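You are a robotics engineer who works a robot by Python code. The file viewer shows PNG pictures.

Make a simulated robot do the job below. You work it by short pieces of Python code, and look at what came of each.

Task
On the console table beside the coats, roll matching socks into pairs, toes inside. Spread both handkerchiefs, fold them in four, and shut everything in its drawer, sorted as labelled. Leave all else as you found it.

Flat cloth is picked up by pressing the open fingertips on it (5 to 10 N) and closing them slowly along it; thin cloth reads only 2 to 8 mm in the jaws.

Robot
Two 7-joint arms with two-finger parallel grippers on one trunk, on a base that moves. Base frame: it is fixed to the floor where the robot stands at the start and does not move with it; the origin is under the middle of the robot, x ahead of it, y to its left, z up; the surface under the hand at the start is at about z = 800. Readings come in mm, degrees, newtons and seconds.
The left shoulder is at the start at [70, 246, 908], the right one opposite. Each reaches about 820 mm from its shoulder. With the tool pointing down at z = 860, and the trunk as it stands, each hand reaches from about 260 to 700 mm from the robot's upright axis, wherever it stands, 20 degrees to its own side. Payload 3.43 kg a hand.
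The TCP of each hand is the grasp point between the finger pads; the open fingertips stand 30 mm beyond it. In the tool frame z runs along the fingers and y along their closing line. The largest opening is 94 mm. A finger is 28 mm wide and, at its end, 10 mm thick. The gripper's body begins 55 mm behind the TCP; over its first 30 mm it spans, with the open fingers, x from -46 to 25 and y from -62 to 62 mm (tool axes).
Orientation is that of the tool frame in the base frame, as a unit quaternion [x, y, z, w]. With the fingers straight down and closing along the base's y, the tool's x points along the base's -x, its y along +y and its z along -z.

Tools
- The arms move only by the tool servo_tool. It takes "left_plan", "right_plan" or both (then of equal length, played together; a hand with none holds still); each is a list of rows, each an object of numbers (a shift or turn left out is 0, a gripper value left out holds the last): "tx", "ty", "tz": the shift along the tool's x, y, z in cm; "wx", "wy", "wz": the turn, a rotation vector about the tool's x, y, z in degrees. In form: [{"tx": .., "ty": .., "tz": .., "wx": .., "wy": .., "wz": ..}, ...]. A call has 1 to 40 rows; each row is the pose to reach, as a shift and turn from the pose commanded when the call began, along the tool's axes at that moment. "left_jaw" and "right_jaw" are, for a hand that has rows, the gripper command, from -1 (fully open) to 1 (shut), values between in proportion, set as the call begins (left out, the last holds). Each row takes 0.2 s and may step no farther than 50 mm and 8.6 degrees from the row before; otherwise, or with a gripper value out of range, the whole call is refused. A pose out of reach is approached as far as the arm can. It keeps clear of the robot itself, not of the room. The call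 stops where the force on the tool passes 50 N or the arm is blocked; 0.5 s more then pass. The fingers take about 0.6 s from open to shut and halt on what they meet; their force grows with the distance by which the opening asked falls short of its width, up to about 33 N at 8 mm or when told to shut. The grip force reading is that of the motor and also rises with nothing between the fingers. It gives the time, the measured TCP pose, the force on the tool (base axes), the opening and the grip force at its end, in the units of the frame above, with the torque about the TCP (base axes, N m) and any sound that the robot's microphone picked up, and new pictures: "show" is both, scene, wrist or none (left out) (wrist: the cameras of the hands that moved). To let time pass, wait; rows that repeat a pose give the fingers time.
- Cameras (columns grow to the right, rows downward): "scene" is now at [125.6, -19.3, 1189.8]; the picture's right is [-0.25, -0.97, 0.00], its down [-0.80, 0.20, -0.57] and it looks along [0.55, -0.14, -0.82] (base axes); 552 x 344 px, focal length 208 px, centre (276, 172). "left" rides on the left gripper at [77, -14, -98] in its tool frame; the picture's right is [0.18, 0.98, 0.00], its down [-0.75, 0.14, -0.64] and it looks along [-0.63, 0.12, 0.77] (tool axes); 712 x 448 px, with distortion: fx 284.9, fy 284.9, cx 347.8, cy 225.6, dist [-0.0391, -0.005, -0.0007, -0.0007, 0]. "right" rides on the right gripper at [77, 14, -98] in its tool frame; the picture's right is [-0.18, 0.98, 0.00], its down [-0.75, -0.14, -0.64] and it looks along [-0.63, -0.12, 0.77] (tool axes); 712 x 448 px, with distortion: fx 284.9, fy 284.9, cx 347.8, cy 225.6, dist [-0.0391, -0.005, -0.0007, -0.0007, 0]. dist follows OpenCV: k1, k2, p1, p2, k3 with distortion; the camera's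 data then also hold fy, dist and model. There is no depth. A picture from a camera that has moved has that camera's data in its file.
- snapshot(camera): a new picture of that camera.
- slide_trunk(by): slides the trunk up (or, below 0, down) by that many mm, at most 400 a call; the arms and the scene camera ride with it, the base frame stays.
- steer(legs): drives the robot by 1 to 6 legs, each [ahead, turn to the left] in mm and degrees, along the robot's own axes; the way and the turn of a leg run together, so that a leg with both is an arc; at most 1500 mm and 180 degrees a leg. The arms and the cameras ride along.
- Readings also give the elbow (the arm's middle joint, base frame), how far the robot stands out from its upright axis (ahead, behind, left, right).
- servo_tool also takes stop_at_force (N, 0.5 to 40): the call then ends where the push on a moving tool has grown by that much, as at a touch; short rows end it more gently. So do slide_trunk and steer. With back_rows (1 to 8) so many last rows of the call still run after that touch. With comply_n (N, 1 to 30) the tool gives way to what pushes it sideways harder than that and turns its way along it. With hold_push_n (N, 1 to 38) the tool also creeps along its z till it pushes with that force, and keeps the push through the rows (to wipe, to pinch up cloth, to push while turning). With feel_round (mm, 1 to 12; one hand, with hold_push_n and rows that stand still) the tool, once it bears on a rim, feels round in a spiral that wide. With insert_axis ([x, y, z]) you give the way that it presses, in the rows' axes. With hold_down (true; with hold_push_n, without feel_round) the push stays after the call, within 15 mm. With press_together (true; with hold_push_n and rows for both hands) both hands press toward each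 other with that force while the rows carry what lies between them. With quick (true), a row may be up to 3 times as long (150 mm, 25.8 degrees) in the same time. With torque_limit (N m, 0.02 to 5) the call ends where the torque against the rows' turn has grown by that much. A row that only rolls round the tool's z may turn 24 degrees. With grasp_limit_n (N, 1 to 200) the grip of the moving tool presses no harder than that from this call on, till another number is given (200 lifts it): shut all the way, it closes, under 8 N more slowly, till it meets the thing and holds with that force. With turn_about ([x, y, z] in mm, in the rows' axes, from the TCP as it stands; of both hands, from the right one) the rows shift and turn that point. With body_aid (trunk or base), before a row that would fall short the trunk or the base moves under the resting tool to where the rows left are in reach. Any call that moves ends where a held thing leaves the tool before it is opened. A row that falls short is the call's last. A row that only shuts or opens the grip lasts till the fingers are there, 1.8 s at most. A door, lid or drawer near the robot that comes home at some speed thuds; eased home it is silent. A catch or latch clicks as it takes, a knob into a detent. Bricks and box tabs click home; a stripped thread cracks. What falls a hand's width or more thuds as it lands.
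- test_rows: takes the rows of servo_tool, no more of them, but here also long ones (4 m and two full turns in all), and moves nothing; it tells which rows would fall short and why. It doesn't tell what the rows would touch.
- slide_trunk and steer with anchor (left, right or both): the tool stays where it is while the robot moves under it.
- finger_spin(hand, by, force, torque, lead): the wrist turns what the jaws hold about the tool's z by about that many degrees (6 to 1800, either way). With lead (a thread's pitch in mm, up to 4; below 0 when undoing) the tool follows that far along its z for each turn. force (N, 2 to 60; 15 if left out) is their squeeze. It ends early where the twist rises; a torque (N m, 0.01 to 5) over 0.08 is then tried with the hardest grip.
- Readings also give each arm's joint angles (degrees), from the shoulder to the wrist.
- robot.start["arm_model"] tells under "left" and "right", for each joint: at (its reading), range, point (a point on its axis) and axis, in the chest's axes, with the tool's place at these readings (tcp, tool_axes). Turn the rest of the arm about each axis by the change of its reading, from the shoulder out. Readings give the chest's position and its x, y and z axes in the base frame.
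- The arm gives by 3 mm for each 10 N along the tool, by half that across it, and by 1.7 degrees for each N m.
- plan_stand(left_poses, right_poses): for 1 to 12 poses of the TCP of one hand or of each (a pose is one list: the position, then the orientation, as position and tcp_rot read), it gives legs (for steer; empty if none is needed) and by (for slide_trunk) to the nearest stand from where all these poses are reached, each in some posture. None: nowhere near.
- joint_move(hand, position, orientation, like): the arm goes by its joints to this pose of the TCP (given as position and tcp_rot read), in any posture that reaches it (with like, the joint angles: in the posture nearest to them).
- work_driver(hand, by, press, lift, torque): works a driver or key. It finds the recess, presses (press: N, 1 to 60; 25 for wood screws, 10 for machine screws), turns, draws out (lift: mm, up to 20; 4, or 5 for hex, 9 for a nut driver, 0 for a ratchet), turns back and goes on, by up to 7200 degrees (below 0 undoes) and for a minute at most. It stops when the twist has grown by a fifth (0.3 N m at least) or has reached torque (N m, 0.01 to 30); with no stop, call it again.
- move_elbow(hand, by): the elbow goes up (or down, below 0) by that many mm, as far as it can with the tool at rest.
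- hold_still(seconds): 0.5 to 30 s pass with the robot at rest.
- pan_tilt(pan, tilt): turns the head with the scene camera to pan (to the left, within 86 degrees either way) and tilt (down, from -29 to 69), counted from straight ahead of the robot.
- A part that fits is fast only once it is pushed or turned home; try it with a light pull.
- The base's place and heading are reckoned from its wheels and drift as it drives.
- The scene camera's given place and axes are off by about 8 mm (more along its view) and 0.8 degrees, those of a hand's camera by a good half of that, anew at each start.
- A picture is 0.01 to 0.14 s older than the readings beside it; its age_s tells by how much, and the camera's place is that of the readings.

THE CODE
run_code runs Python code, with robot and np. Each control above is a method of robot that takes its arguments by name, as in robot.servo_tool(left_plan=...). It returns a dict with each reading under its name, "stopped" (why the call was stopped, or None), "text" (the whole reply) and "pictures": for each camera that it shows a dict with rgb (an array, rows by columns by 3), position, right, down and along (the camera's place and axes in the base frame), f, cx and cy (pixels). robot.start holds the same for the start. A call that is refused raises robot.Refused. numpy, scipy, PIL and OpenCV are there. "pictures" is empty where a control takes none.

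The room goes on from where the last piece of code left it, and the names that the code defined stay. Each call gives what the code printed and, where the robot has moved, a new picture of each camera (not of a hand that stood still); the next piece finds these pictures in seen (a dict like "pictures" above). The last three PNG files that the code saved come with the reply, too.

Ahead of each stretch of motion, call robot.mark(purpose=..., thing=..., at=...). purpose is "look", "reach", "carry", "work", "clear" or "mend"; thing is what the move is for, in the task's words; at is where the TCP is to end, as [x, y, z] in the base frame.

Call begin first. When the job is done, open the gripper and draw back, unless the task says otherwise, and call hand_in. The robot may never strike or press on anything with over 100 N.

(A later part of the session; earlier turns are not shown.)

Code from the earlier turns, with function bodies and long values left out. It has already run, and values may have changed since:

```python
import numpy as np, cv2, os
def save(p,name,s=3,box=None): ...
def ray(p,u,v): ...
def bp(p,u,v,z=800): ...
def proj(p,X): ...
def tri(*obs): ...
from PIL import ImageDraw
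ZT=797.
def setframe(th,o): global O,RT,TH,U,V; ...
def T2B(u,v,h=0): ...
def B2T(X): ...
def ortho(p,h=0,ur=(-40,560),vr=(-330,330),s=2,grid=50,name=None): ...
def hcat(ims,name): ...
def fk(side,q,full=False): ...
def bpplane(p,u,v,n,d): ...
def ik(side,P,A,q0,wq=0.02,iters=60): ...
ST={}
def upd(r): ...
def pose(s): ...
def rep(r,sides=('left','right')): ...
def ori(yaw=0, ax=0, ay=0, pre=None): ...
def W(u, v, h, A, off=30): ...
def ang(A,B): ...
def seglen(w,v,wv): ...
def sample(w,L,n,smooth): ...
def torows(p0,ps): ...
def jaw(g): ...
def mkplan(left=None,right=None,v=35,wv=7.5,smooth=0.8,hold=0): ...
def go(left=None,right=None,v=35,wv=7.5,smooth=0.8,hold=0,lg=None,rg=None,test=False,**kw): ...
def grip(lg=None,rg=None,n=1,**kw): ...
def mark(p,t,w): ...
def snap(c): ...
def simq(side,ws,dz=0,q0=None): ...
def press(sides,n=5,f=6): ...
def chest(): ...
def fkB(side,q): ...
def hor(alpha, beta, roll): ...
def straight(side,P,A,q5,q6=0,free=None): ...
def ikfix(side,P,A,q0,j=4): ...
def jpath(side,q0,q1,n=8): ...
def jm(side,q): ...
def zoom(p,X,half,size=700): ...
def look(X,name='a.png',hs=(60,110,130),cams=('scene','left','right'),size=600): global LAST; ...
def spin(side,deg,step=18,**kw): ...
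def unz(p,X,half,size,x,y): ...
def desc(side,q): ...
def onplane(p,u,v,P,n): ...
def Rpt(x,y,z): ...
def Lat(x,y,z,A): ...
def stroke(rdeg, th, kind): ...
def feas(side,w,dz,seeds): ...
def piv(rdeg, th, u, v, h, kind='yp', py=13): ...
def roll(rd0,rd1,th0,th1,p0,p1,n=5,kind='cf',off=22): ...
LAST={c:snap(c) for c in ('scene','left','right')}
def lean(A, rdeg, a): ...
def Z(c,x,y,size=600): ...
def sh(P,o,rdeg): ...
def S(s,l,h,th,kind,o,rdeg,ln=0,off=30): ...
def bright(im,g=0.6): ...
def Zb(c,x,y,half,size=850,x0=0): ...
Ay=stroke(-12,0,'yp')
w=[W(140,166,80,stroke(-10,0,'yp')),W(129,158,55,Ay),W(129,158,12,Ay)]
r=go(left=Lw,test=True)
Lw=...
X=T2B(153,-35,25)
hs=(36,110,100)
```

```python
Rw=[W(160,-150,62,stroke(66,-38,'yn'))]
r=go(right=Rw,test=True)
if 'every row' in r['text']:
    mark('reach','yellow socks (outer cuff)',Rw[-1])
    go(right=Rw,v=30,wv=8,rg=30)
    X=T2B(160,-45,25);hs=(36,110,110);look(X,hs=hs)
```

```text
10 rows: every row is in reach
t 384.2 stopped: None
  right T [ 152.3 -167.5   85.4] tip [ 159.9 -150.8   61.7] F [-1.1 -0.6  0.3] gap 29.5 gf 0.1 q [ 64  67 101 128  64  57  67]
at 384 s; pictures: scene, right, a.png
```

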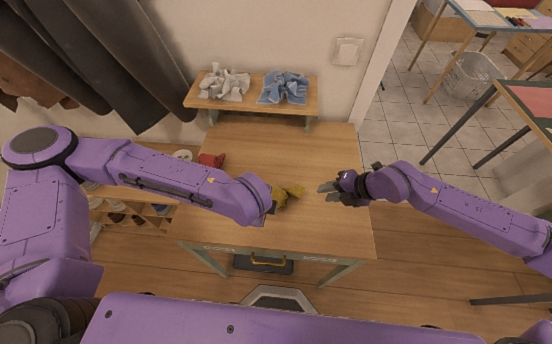

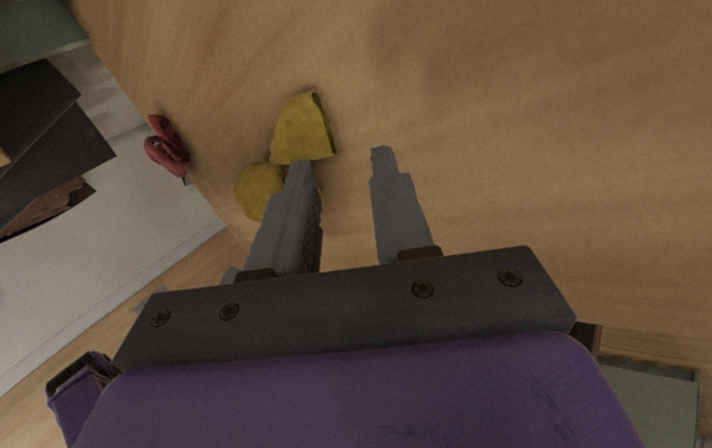

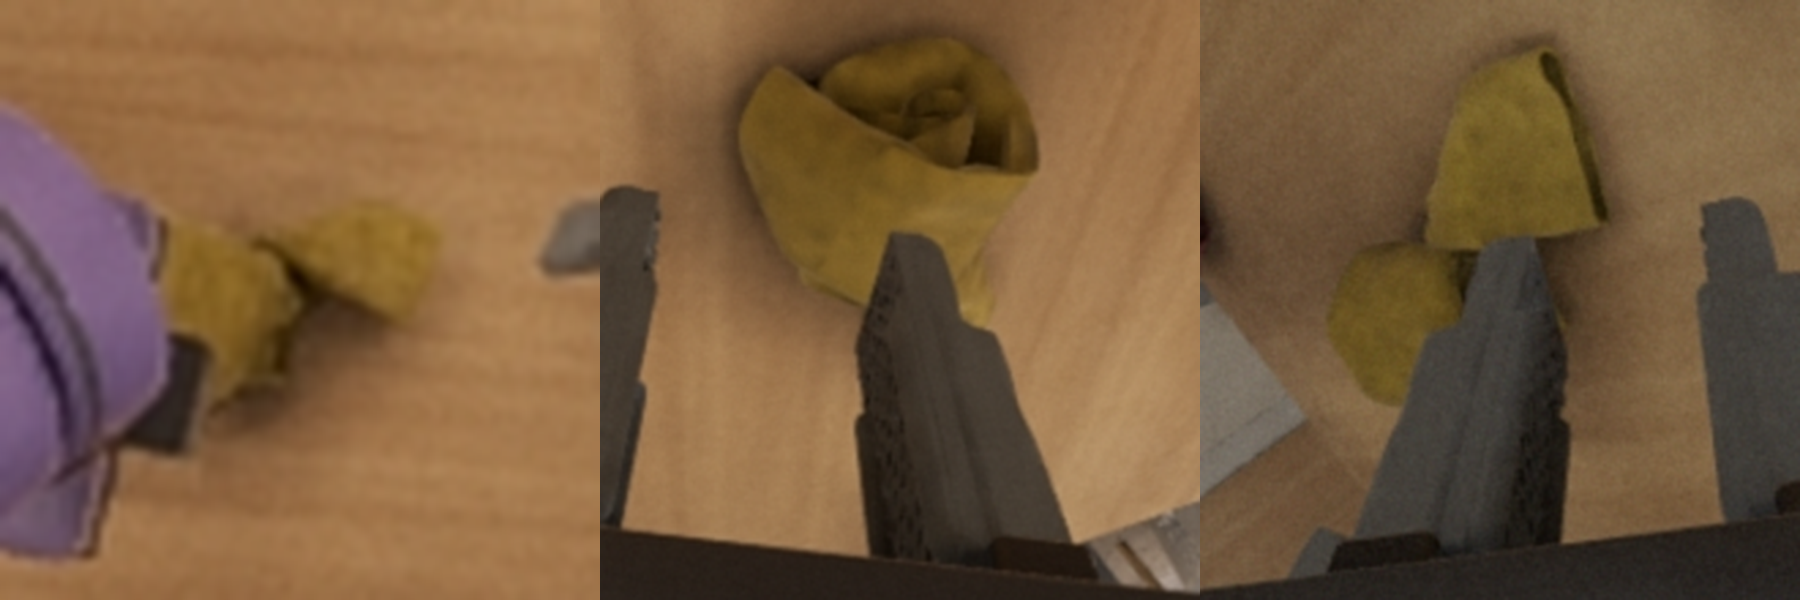

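```python
for nm,obs in (('outer far',[Z('right',1548,50),Z('scene',441,230)]),('outer near',[Z('right',1605,222),Z('scene',400,322)]),('fold left',[Z('right',1428,243),Z('scene',262,240)]),('inner cuff right corner',[Z('left',800,280),Z('scene',215,408)])):
    P,e=tri(*obs);print(nm,B2T(P),np.round(e,1))
for nm,z in (('inner cuff left',Z('left',778,67)),('inner cuff mid',Z('left',740,130)),('inner cuff r',Z('left',790,255)),('far top',Z('left',1037,172))):
    print(nm,[np.round(B2T(bp(*z,ZT+h))).tolist() for h in (6,12,20,30,40)])
hcat([bright(zoom(LAST['left'],T2B(150,0,25),75,800),.65),bright(zoom(LAST['right'],T2B(250,235,20),40,800),.6)],'b.png')
```

```text
outer far [212.8 -98.4   2.7] [1.4 1.4]
outer near [167.2 -83.8   3.7] [0.5 0.5]
fold left [186.2 -27.9  26.2] [0.3 0.3]
inner cuff right corner [111.6 -16.9  39.5] [3.1 3.1]
inner cuff left [[119.0, 28.0, 6.0], [117.0, 30.0, 12.0], [113.0, 33.0, 20.0], [109.0, 37.0, 30.0], [105.0, 41.0, 40.0]]
inner cuff mid [[109.0, 11.0, 6.0], [107.0, 14.0, 12.0], [104.0, 18.0, 20.0], [100.0, 23.0, 30.0], [96.0, 28.0, 40.0]]
inner cuff r [[127.0, -33.0, 6.0], [124.0, -29.0, 12.0], [120.0, -23.0, 20.0], [116.0, -16.0, 30.0], [111.0, -9.0, 40.0]]
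far top [[218.0, -16.0, 6.0], [212.0, -13.0, 12.0], [205.0, -8.0, 20.0], [195.0, -1.0, 30.0], [186.0, 5.0, 40.0]]
at 384 s; pictures: b.png
```

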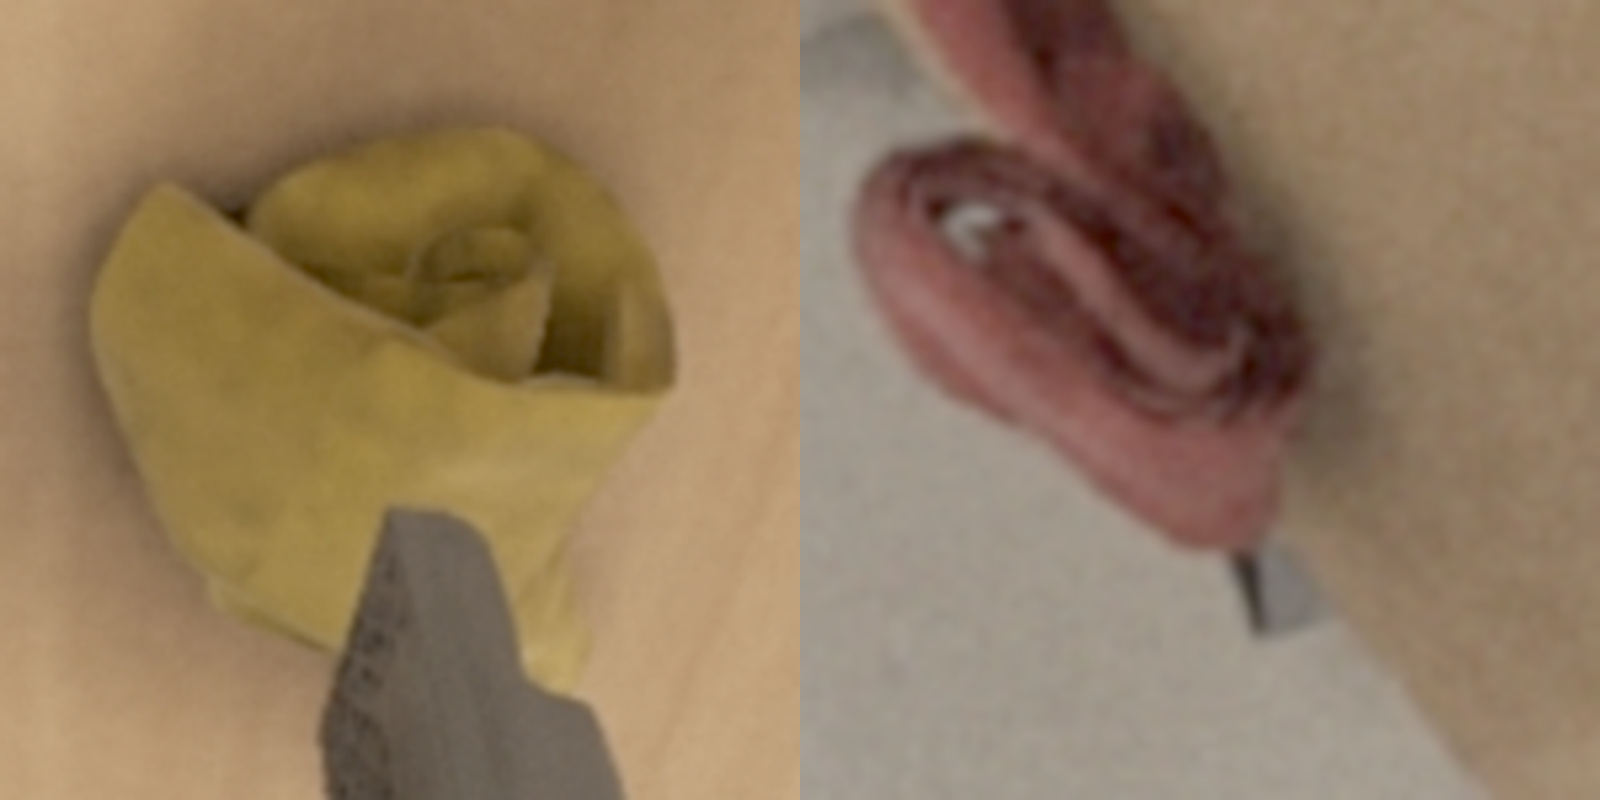

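```python
o=(187,-90);rd=73
w=[S(-12,0,35,-24,'yn',o,rd),S(1,0,12,-16,'yn',o,rd)]
mark('reach','yellow socks (outer cuff)',w[-1])
r=go(right=w,v=22,rg=32)
go(right=[S(12,0,8,-10,'yn',o,rd)],v=12,rg=0,hold=1,grasp_limit_n=15)
look(X,hs=hs)
```

```text
t 386.0 stopped: None
  right T [185.1 -96.4  40.5] tip [187.5 -88.6  11.6] F [-0.7 -0.4  0. ] gap 32.6 gf 0.1 q [ 75  38  90 107  54  82  62]
t 387.5 stopped: None
  right T [188.8 -83.1  37.7] tip [190.3 -78.1   8.2] F [0.  0.4 0.1] gap 2.9 gf 4.2 q [ 78  32  88 102  53  88  62]
at 388 s; pictures: scene, right, a.png
```

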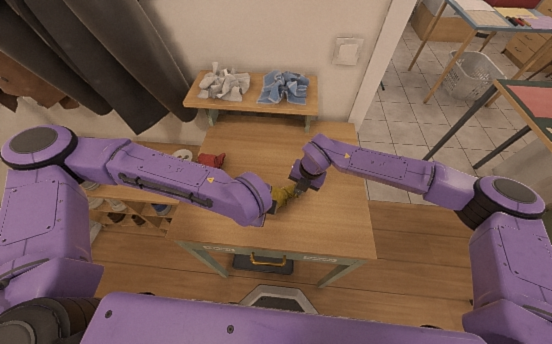

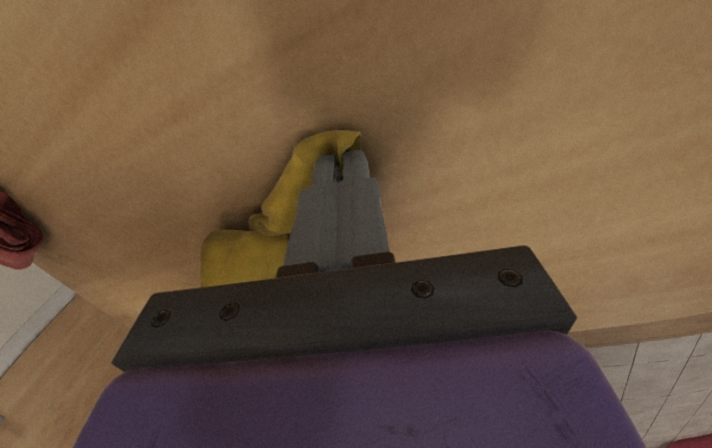

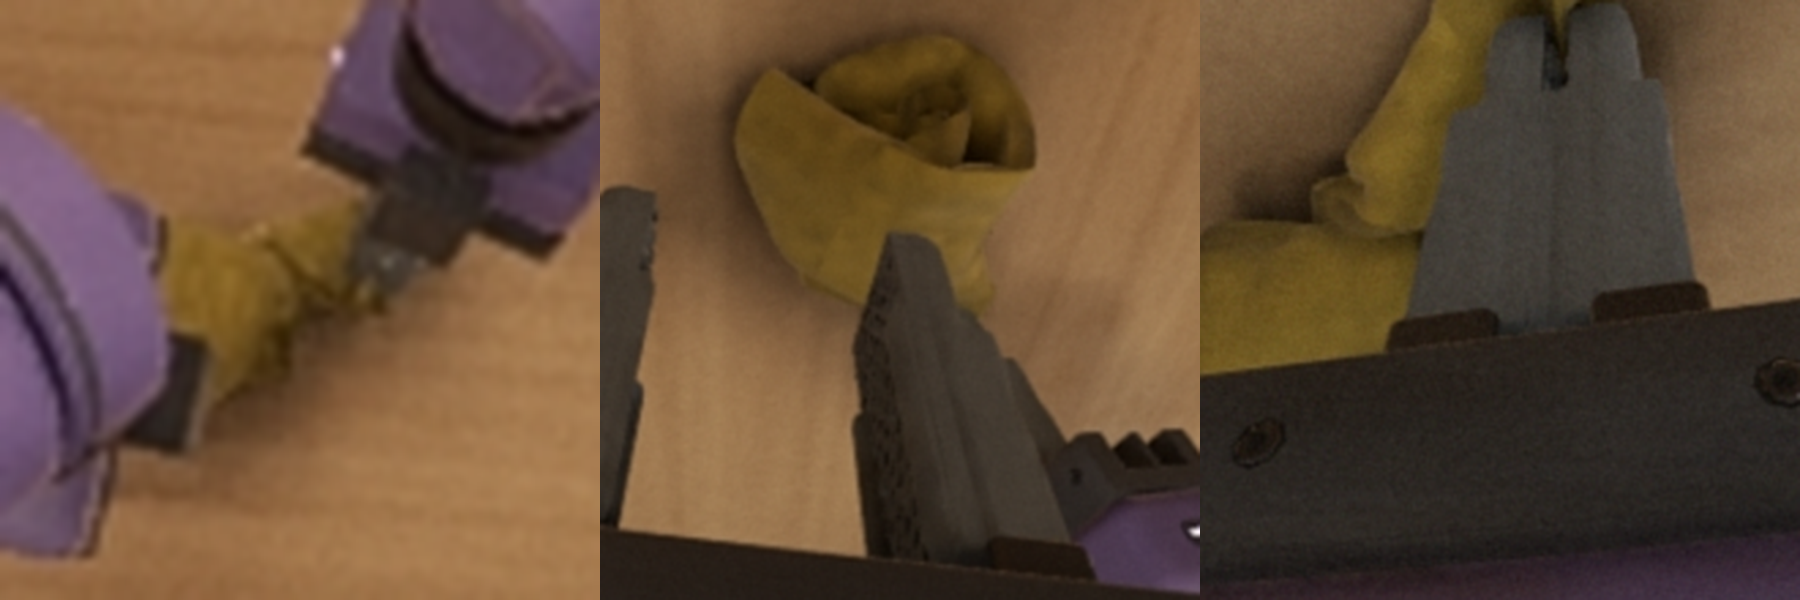

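```python
Rw=[W(196,-78,34,stroke(58,-4,'yn')),W(214,-72,44,stroke(20,4,'yn')),W(238,-68,26,stroke(-8,12,'yn')),W(247,-68,13,stroke(-15,15,'yn'))]
r=go(right=Rw,test=True)
if 'every row' in r['text']:
    mark('mend','yellow socks (unwrap outer leg)',Rw[-1])
    go(right=Rw,v=22,wv=8)
    X=T2B(180,-35,15);hs=(40,120,130);look(X,hs=hs)
```

```text
14 rows: every row is in reach
t 390.8 stopped: None
  right T [254.2 -70.1  42.1] tip [246.8 -68.   13.1] F [ 0.2  0.8 -0.7] gap 2.5 gf 17.2 q [ 77  12  94  64  55 112 119]
at 391 s; pictures: scene, right, a.png
```

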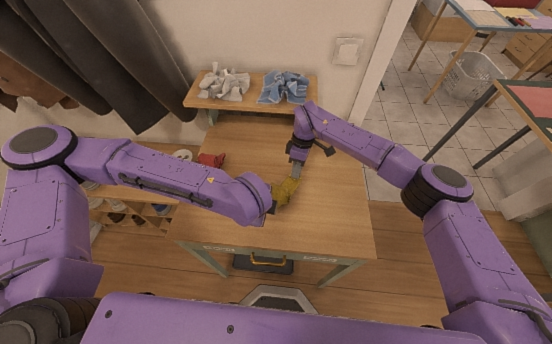

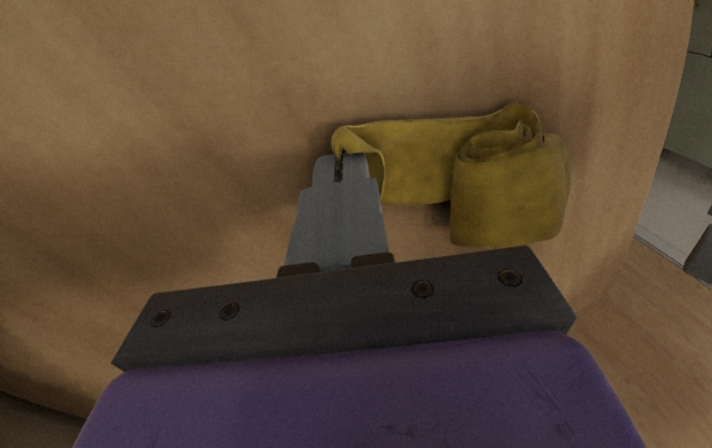

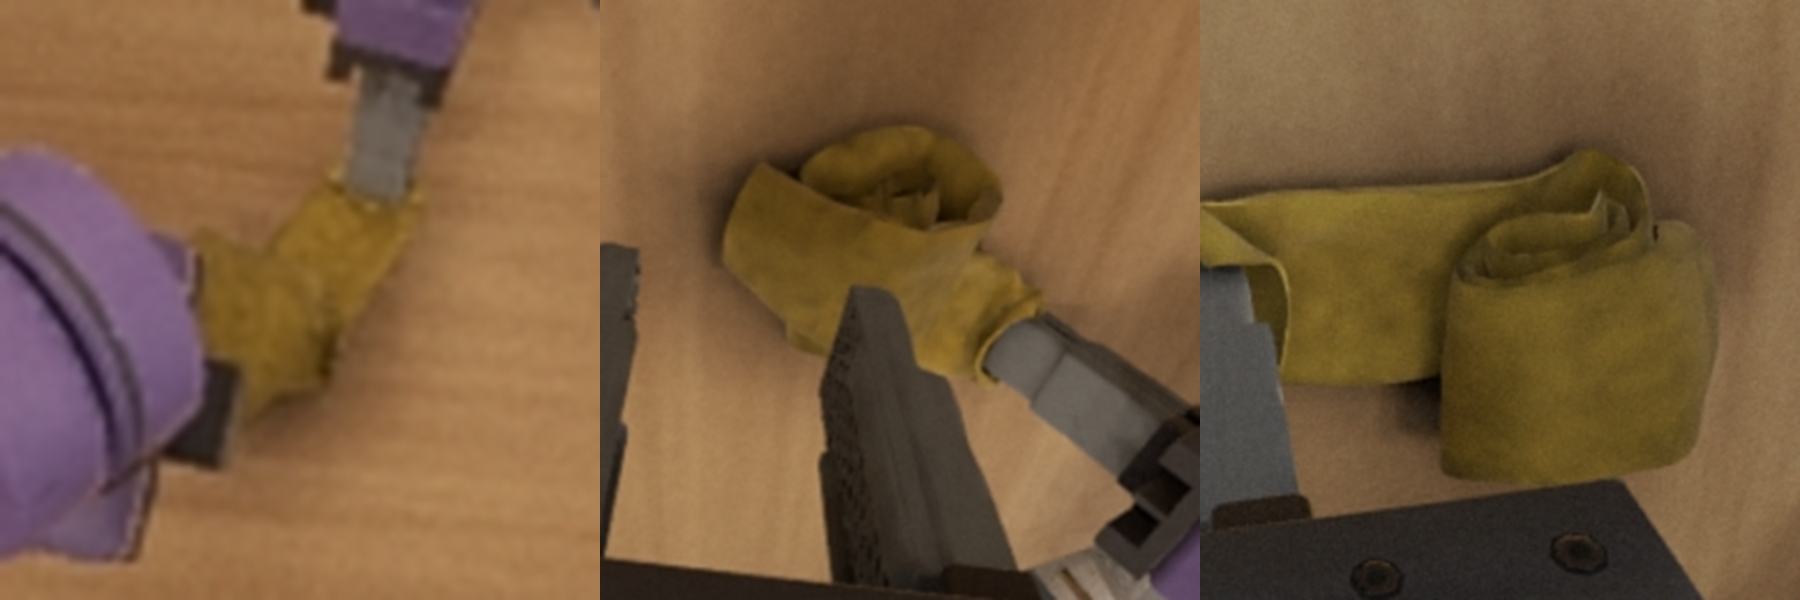

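```python
def epi(pa,pts,pb,Xc,half,hsr=(5,15,25,35,45,55),size=900,g=.65):
    im=bright(zoom(pb,Xc,half,size),g);d=ImageDraw.Draw(im);c=proj(pb,Xc)[0];x0,y0=int(c[0]-half),int(c[1]-half);k=size/(2*half)
    cols=['red','cyan','lime','magenta','white','orange','blue']
    for i,(x,y) in enumerate(pts):
        Q=[bp(pa,x,y,ZT+h) for h in hsr];q=(proj(pb,Q)-[x0,y0])*k
        d.line([tuple(a) for a in q],fill=cols[i%7])
        for h,a in zip(hsr,q):d.ellipse([a[0]-2,a[1]-2,a[0]+2,a[1]+2],fill=cols[i%7]);d.text((a[0]+3,a[1]),str(h),fill=cols[i%7])
        print(cols[i%7],[np.round(B2T(a)).astype(int).tolist() for a in Q])
    return im
def dots(p,pts,Xc,half,size=900,g=.65):
    im=bright(zoom(p,Xc,half,size),g);d=ImageDraw.Draw(im);c=proj(p,Xc)[0];x0,y0=int(c[0]-half),int(c[1]-half);k=size/(2*half)
    cols=['red','cyan','lime','magenta','white','orange','blue']
    for i,(x,y) in enumerate(pts):a=((x-x0)*k,(y-y0)*k);d.ellipse([a[0]-4,a[1]-4,a[0]+4,a[1]+4],outline=cols[i%7])
    return im
pts=[Z('left',x,y)[1:] for x,y in ((765,163),(810,188),(860,208),(935,230),(724,235),(786,320))]
Xc=T2B(150,0,30)
hcat([dots(LAST['left'],pts,Xc,75),epi(LAST['left'],pts,LAST['right'],Xc,90)],'b.png')
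```

```text
red [[126, 18, 5], [121, 22, 15], [117, 27, 25], [112, 31, 35], [108, 36, 45], [103, 40, 55]]
cyan [[142, 8, 5], [137, 13, 15], [131, 18, 25], [126, 23, 35], [121, 28, 45], [115, 33, 55]]
lime [[162, -1, 5], [155, 4, 15], [149, 10, 25], [143, 15, 35], [136, 21, 45], [130, 26, 55]]
magenta [[195, -14, 5], [187, -8, 15], [179, -2, 25], [171, 5, 35], [163, 11, 45], [155, 17, 55]]
white [[113, -4, 5], [109, 1, 15], [105, 7, 25], [102, 13, 35], [98, 18, 45], [94, 24, 55]]
orange [[138, -42, 5], [133, -34, 15], [128, -27, 25], [123, -19, 35], [118, -11, 45], [113, -4, 55]]
at 391 s; pictures: b.png
```

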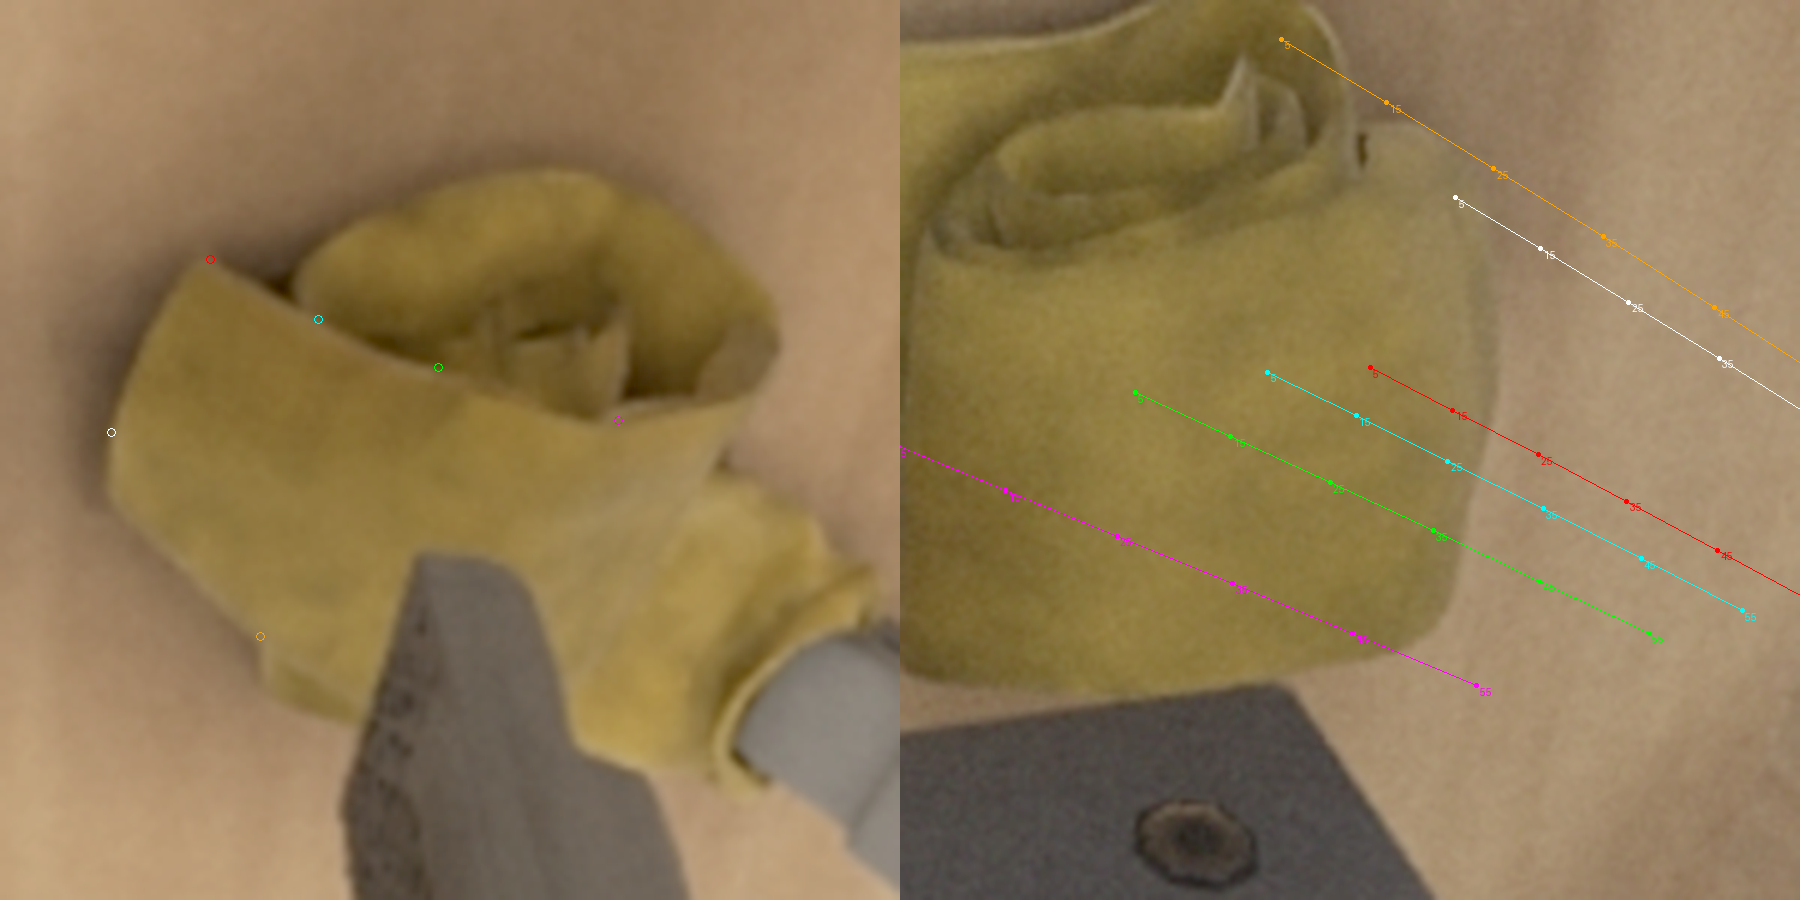

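```python
o=(119,1);rd=-5
w=[S(-19,0,52,-12,'yp',o,rd),S(-15,0,22,-6,'yp',o,rd),S(-15,0,8,-4,'yp',o,rd)]
mark('reach','yellow socks (inner cuff)',w[-1])
r=go(left=w,v=20,lg=30)
hs=(40,90,130);X=T2B(130,-5,15);look(X,hs=hs)
```

```text
t 392.5 stopped: None
  left T [101.8   2.6  38.5] tip [103.9   2.5   8.6] F [-0.1  0.1  1.8] gap 30.4 gf 0.1 q [ 84  33  80 119 -76 -96  23]
at 393 s; pictures: scene, left, a.png
```

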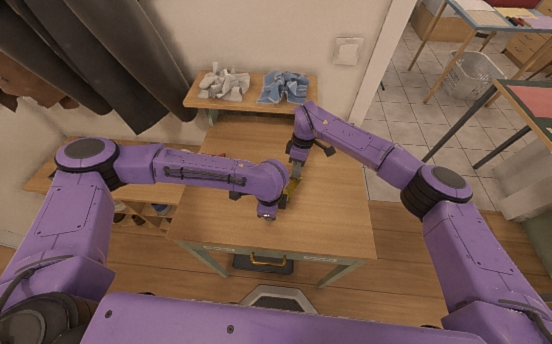

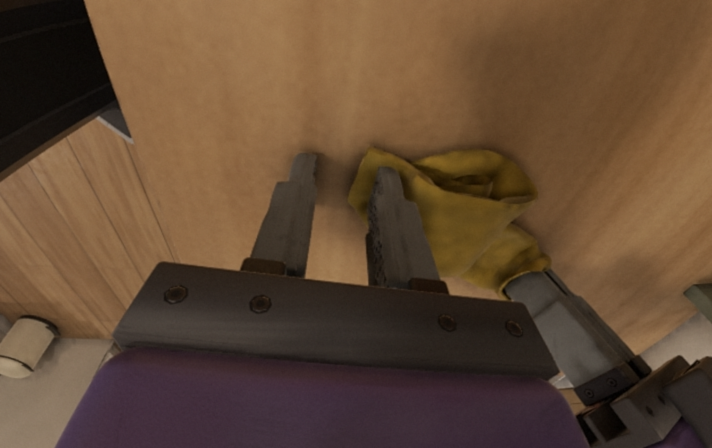

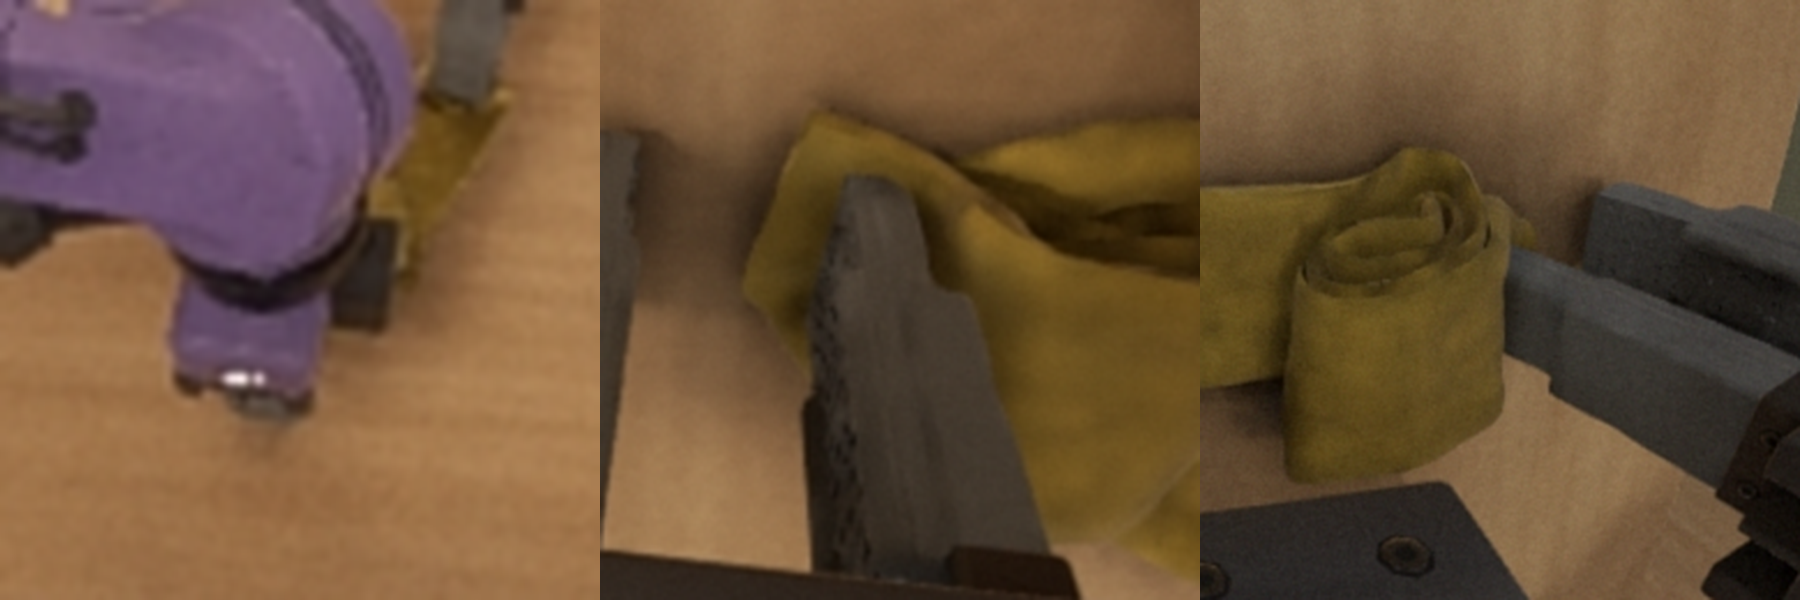

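```python
go(left=[S(-8,0,7.5,-2,'yp',o,rd)],v=12,lg=14)
go(left=[S(-2,0,8,2,'yp',o,rd)],v=12,lg=0,hold=1,grasp_limit_n=15)
if ST['left_finger_gap']>1.2:
    Rw=[W(258,-72,36,stroke(-15,15,'yn')),W(235,-140,95,stroke(-5,5,'yn')),W(175,-200,105,stroke(10,-5,'yn'))]
    mark('clear','yellow socks (outer cuff)',Rw[-1])
    grip(rg=16)
    go(right=Rw,v=35,wv=8)
X=T2B(170,-25,15);hs=(45,150,130);look(X,hs=hs)
```

```text
t 393.5 stopped: None
  left T [109.6   1.9  37.3] tip [110.8   1.8   7.3] F [-1.1  0.   2.5] gap 14.2 gf 0.2 q [ 84  32  80 116 -74 -96  20]
t 394.9 stopped: None
  left T [118.8   0.7  38.4] tip [117.6   0.8   8.4] F [-0.2  0.6  1.7] gap 2.0 gf 16.7 q [ 84  30  81 111 -68 -97  17]
t 395.8 stopped: None
  right T [254.3 -70.2  42.1] tip [246.6 -68.1  13.2] F [ 0.5 -0.4 -1. ] gap 16.6 gf 0.1 q [ 76  12  95  63  54 113 118]
t 398.3 stopped: None
  right T [ 171.8 -200.2  134.6] tip [ 174.5 -199.8  104.7] F [ 0.8  0.6 -0.3] gap 16.6 gf 0.1 q [ 86  50  95 117  48 110 111]
at 398 s; pictures: scene, right, left, a.png
```

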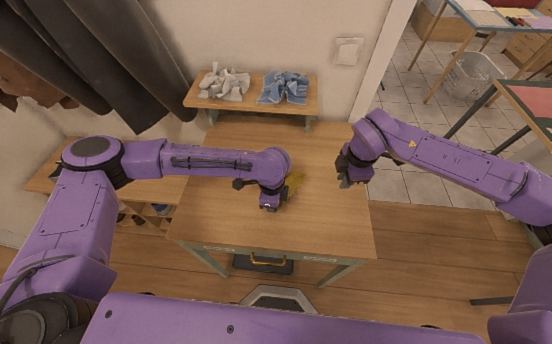

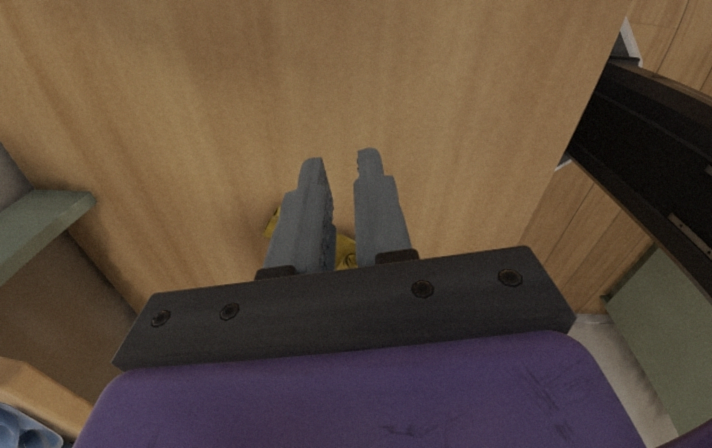

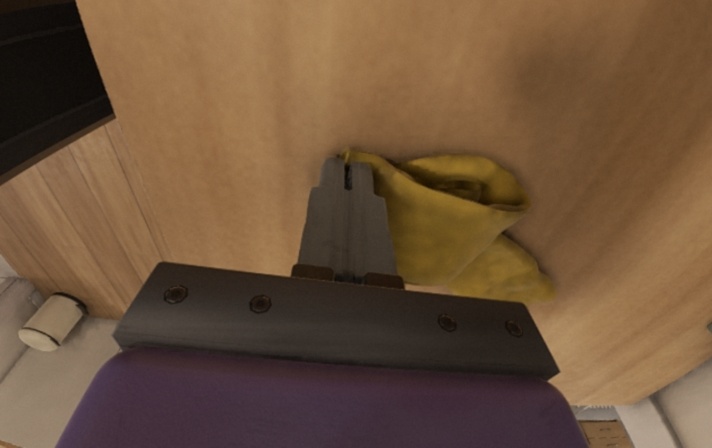

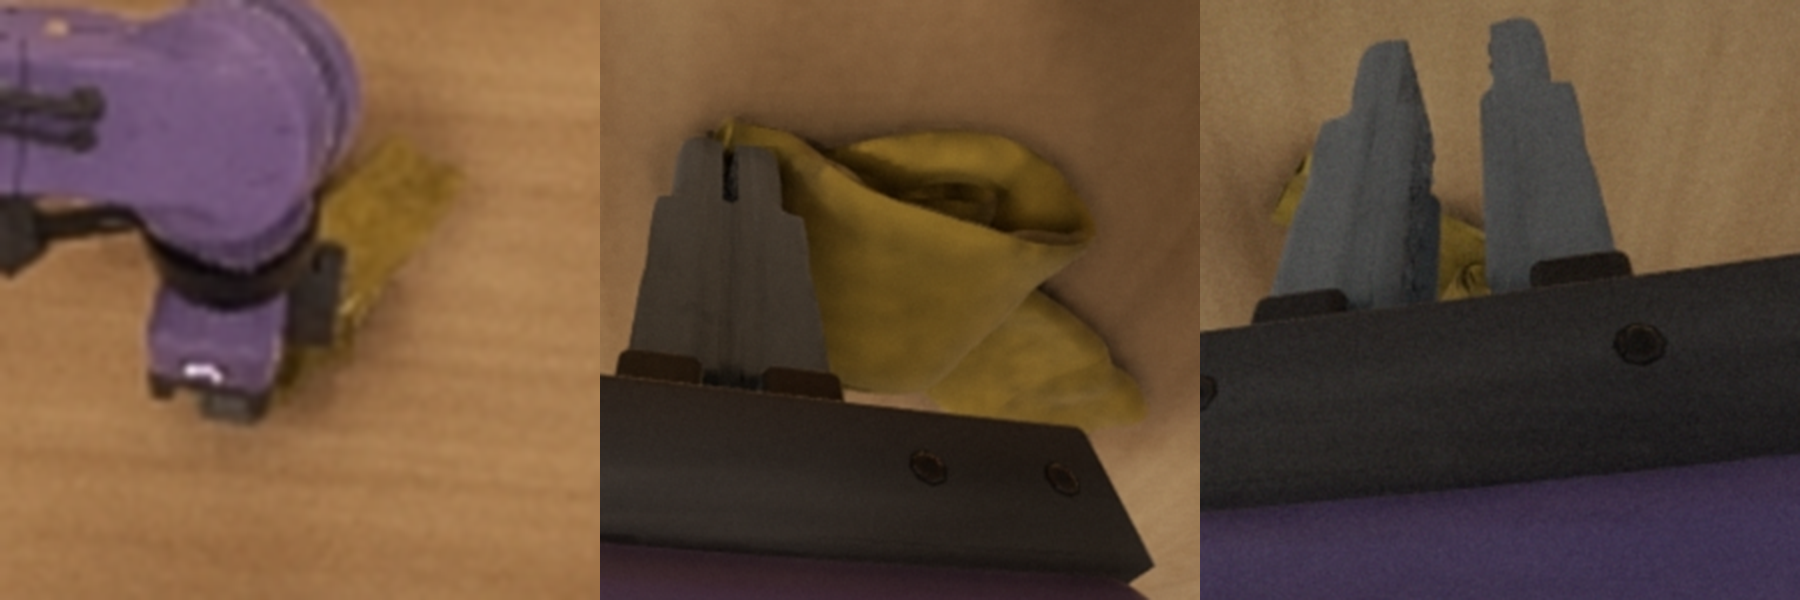

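```python
Lw=[W(110,2,35,stroke(-5,0,'yp')),W(122,0,75,stroke(-7,0,'yp')),W(168,-16,98,stroke(-13,3,'yp')),W(225,-48,72,stroke(-22,5,'yp')),W(255,-66,28,stroke(-26,7,'yp'))]
r=go(left=Lw,test=True)
if 'every row' in r['text']:
    mark('mend','yellow socks (unwrap inner leg)',Lw[-1])
    go(left=Lw,v=25,wv=7)
    X=T2B(160,-25,15);hs=(55,170,130);look(X,hs=hs)
```

```text
9 rows: every row is in reach
t 401.4 stopped: None
  left T [258.6 -67.   57.4] tip [255.2 -65.5  27.6] F [ 0.1  0.8 -0.4] gap 2.0 gf 17.0 q [  82    4   89   62  -57 -110  -22]
at 401 s; pictures: scene, left, a.png
```

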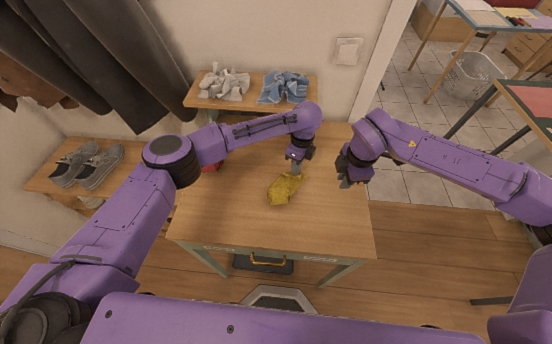

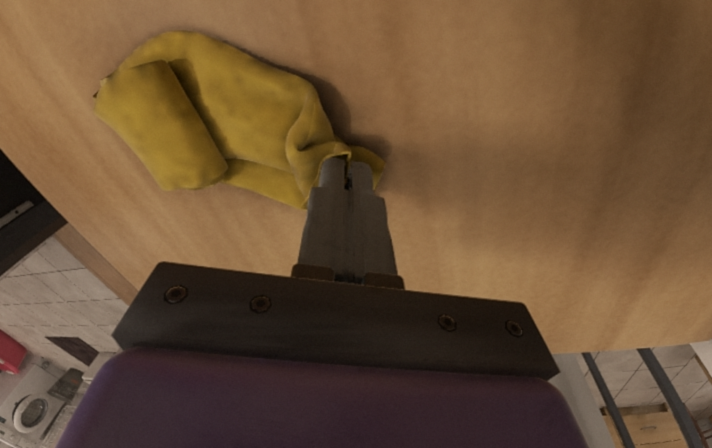

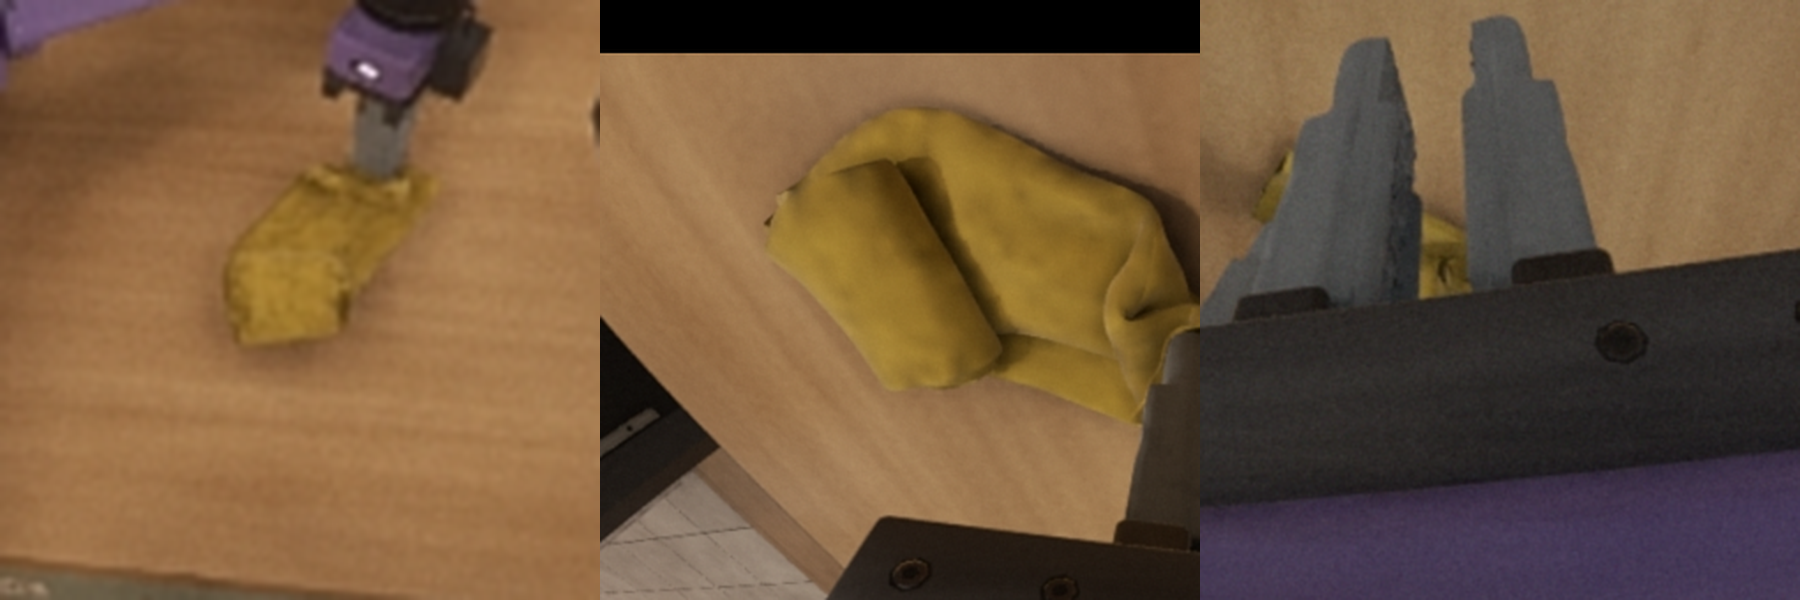

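```python
i1,_=ortho(LAST['left'],h=12,ur=(90,320),vr=(-130,50),s=3.6,grid=20)
i2,_=ortho(LAST['scene'],h=12,ur=(90,320),vr=(-130,50),s=3.6,grid=20)
hcat([bright(i1,.8),i2],'b.png')
```

```text
at 401 s; pictures: b.png
```

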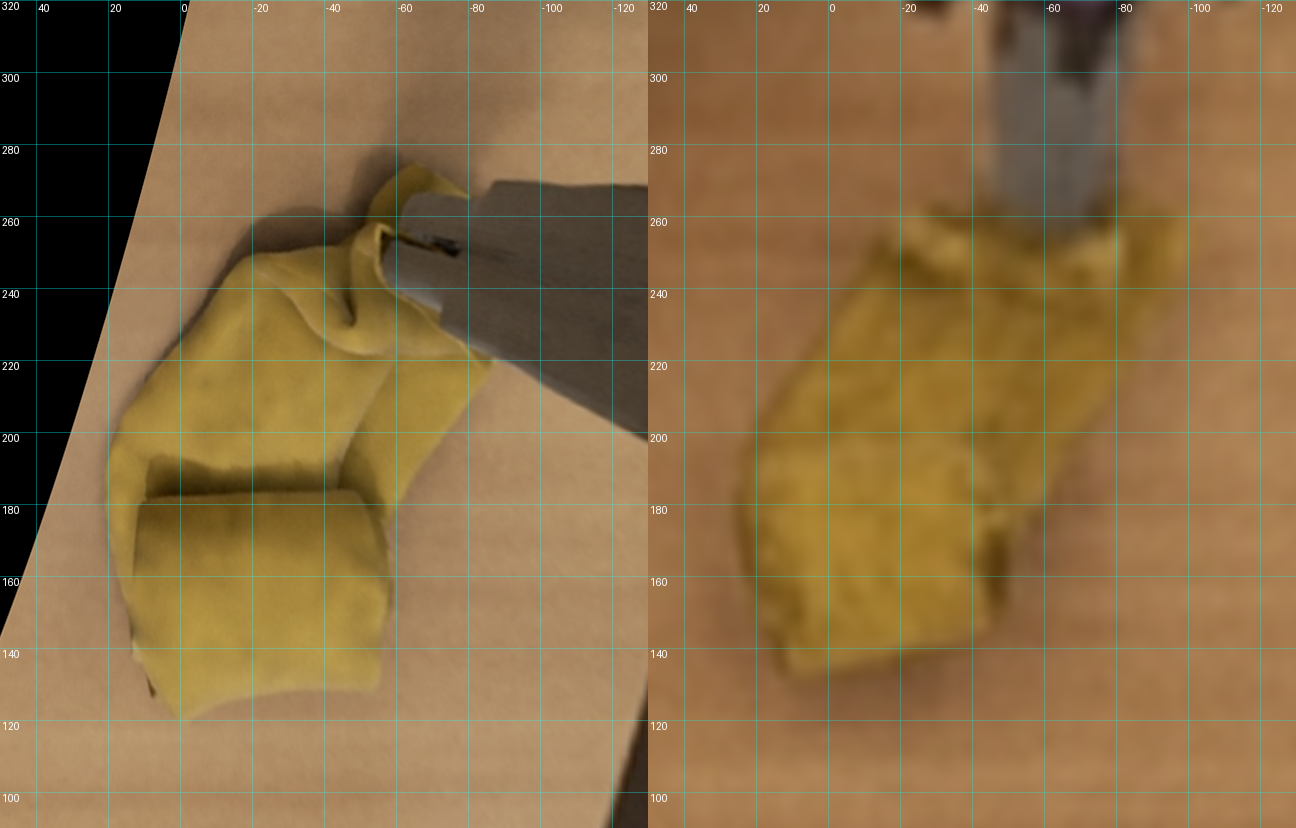

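```python
Lw=[W(280,-98,15,lean(stroke(-38,2,'yp'),-38,4))]
r=go(left=Lw,test=True)
if 'every row' in r['text']:
    mark('mend','yellow socks (inner leg straight)',Lw[-1])
    go(left=Lw,v=14,wv=6)
    Lw=[W(284,-98,42,lean(stroke(-38,2,'yp'),-38,4)),W(240,10,100,stroke(-30,0,'yp')),W(150,110,110,stroke(-28,-10,'yp'))]
    mark('clear','yellow socks (inner cuff)',Lw[-1])
    grip(lg=16)
    go(left=Lw,v=38,wv=8)
    Rw=[W(125,-100,85,stroke(10,-18,'yn')),W(104,-26,58,stroke(8,-34,'yn'))]
    r=go(right=Rw,test=True)
    if 'every row' in r['text']:
        mark('reach','yellow socks (rear of the roll)',Rw[-1])
        go(right=Rw,v=32,wv=7,rg=46)
    X=T2B(170,-30,15);hs=(55,100,130);look(X,hs=hs)
    i1,_=ortho(LAST['right'],h=12,ur=(90,320),vr=(-140,50),s=3.2,grid=20)
    i2,_=ortho(LAST['scene'],h=12,ur=(90,320),vr=(-140,50),s=3.2,grid=20)
    i3,_=ortho(LAST['left'],h=12,ur=(90,320),vr=(-140,50),s=3.2,grid=20)
    hcat([bright(i1,.7),i2,bright(i3,.8)],'b.png')
```

```text
4 rows: every row is in reach
t 402.9 stopped: None
  left T [282.3 -96.9  45. ] tip [280.2 -97.8  15.1] F [-0.5  0.5 -0.2] gap 2.0 gf 16.6 q [  79   -2   92   51  -63 -104  -42]
t 403.4 stopped: None
  left T [282.5 -97.1  44.8] tip [280.4 -98.1  14.9] F [-0.2  0.5 -0.2] gap 15.8 gf 0.1 q [  79   -2   92   51  -63 -104  -42]
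t 405.9 stopped: None
  left T [145.1 112.3 139.7] tip [149.9 109.9 110.2] F [ 0.4 -0.3 -0.1] gap 15.8 gf 0.0 q [  86   58   95  127  -65 -103  -16]
8 rows: every row is in reach
t 408.0 stopped: None
  right T [ 86.7 -28.3  82.9] tip [103.4 -26.   58.1] F [ 0.4 -0.2  0.3] gap 45.5 gf 0.1 q [ 82  20  80 129   6 113 156]
at 408 s; pictures: scene, right, left, a.png, b.png
```

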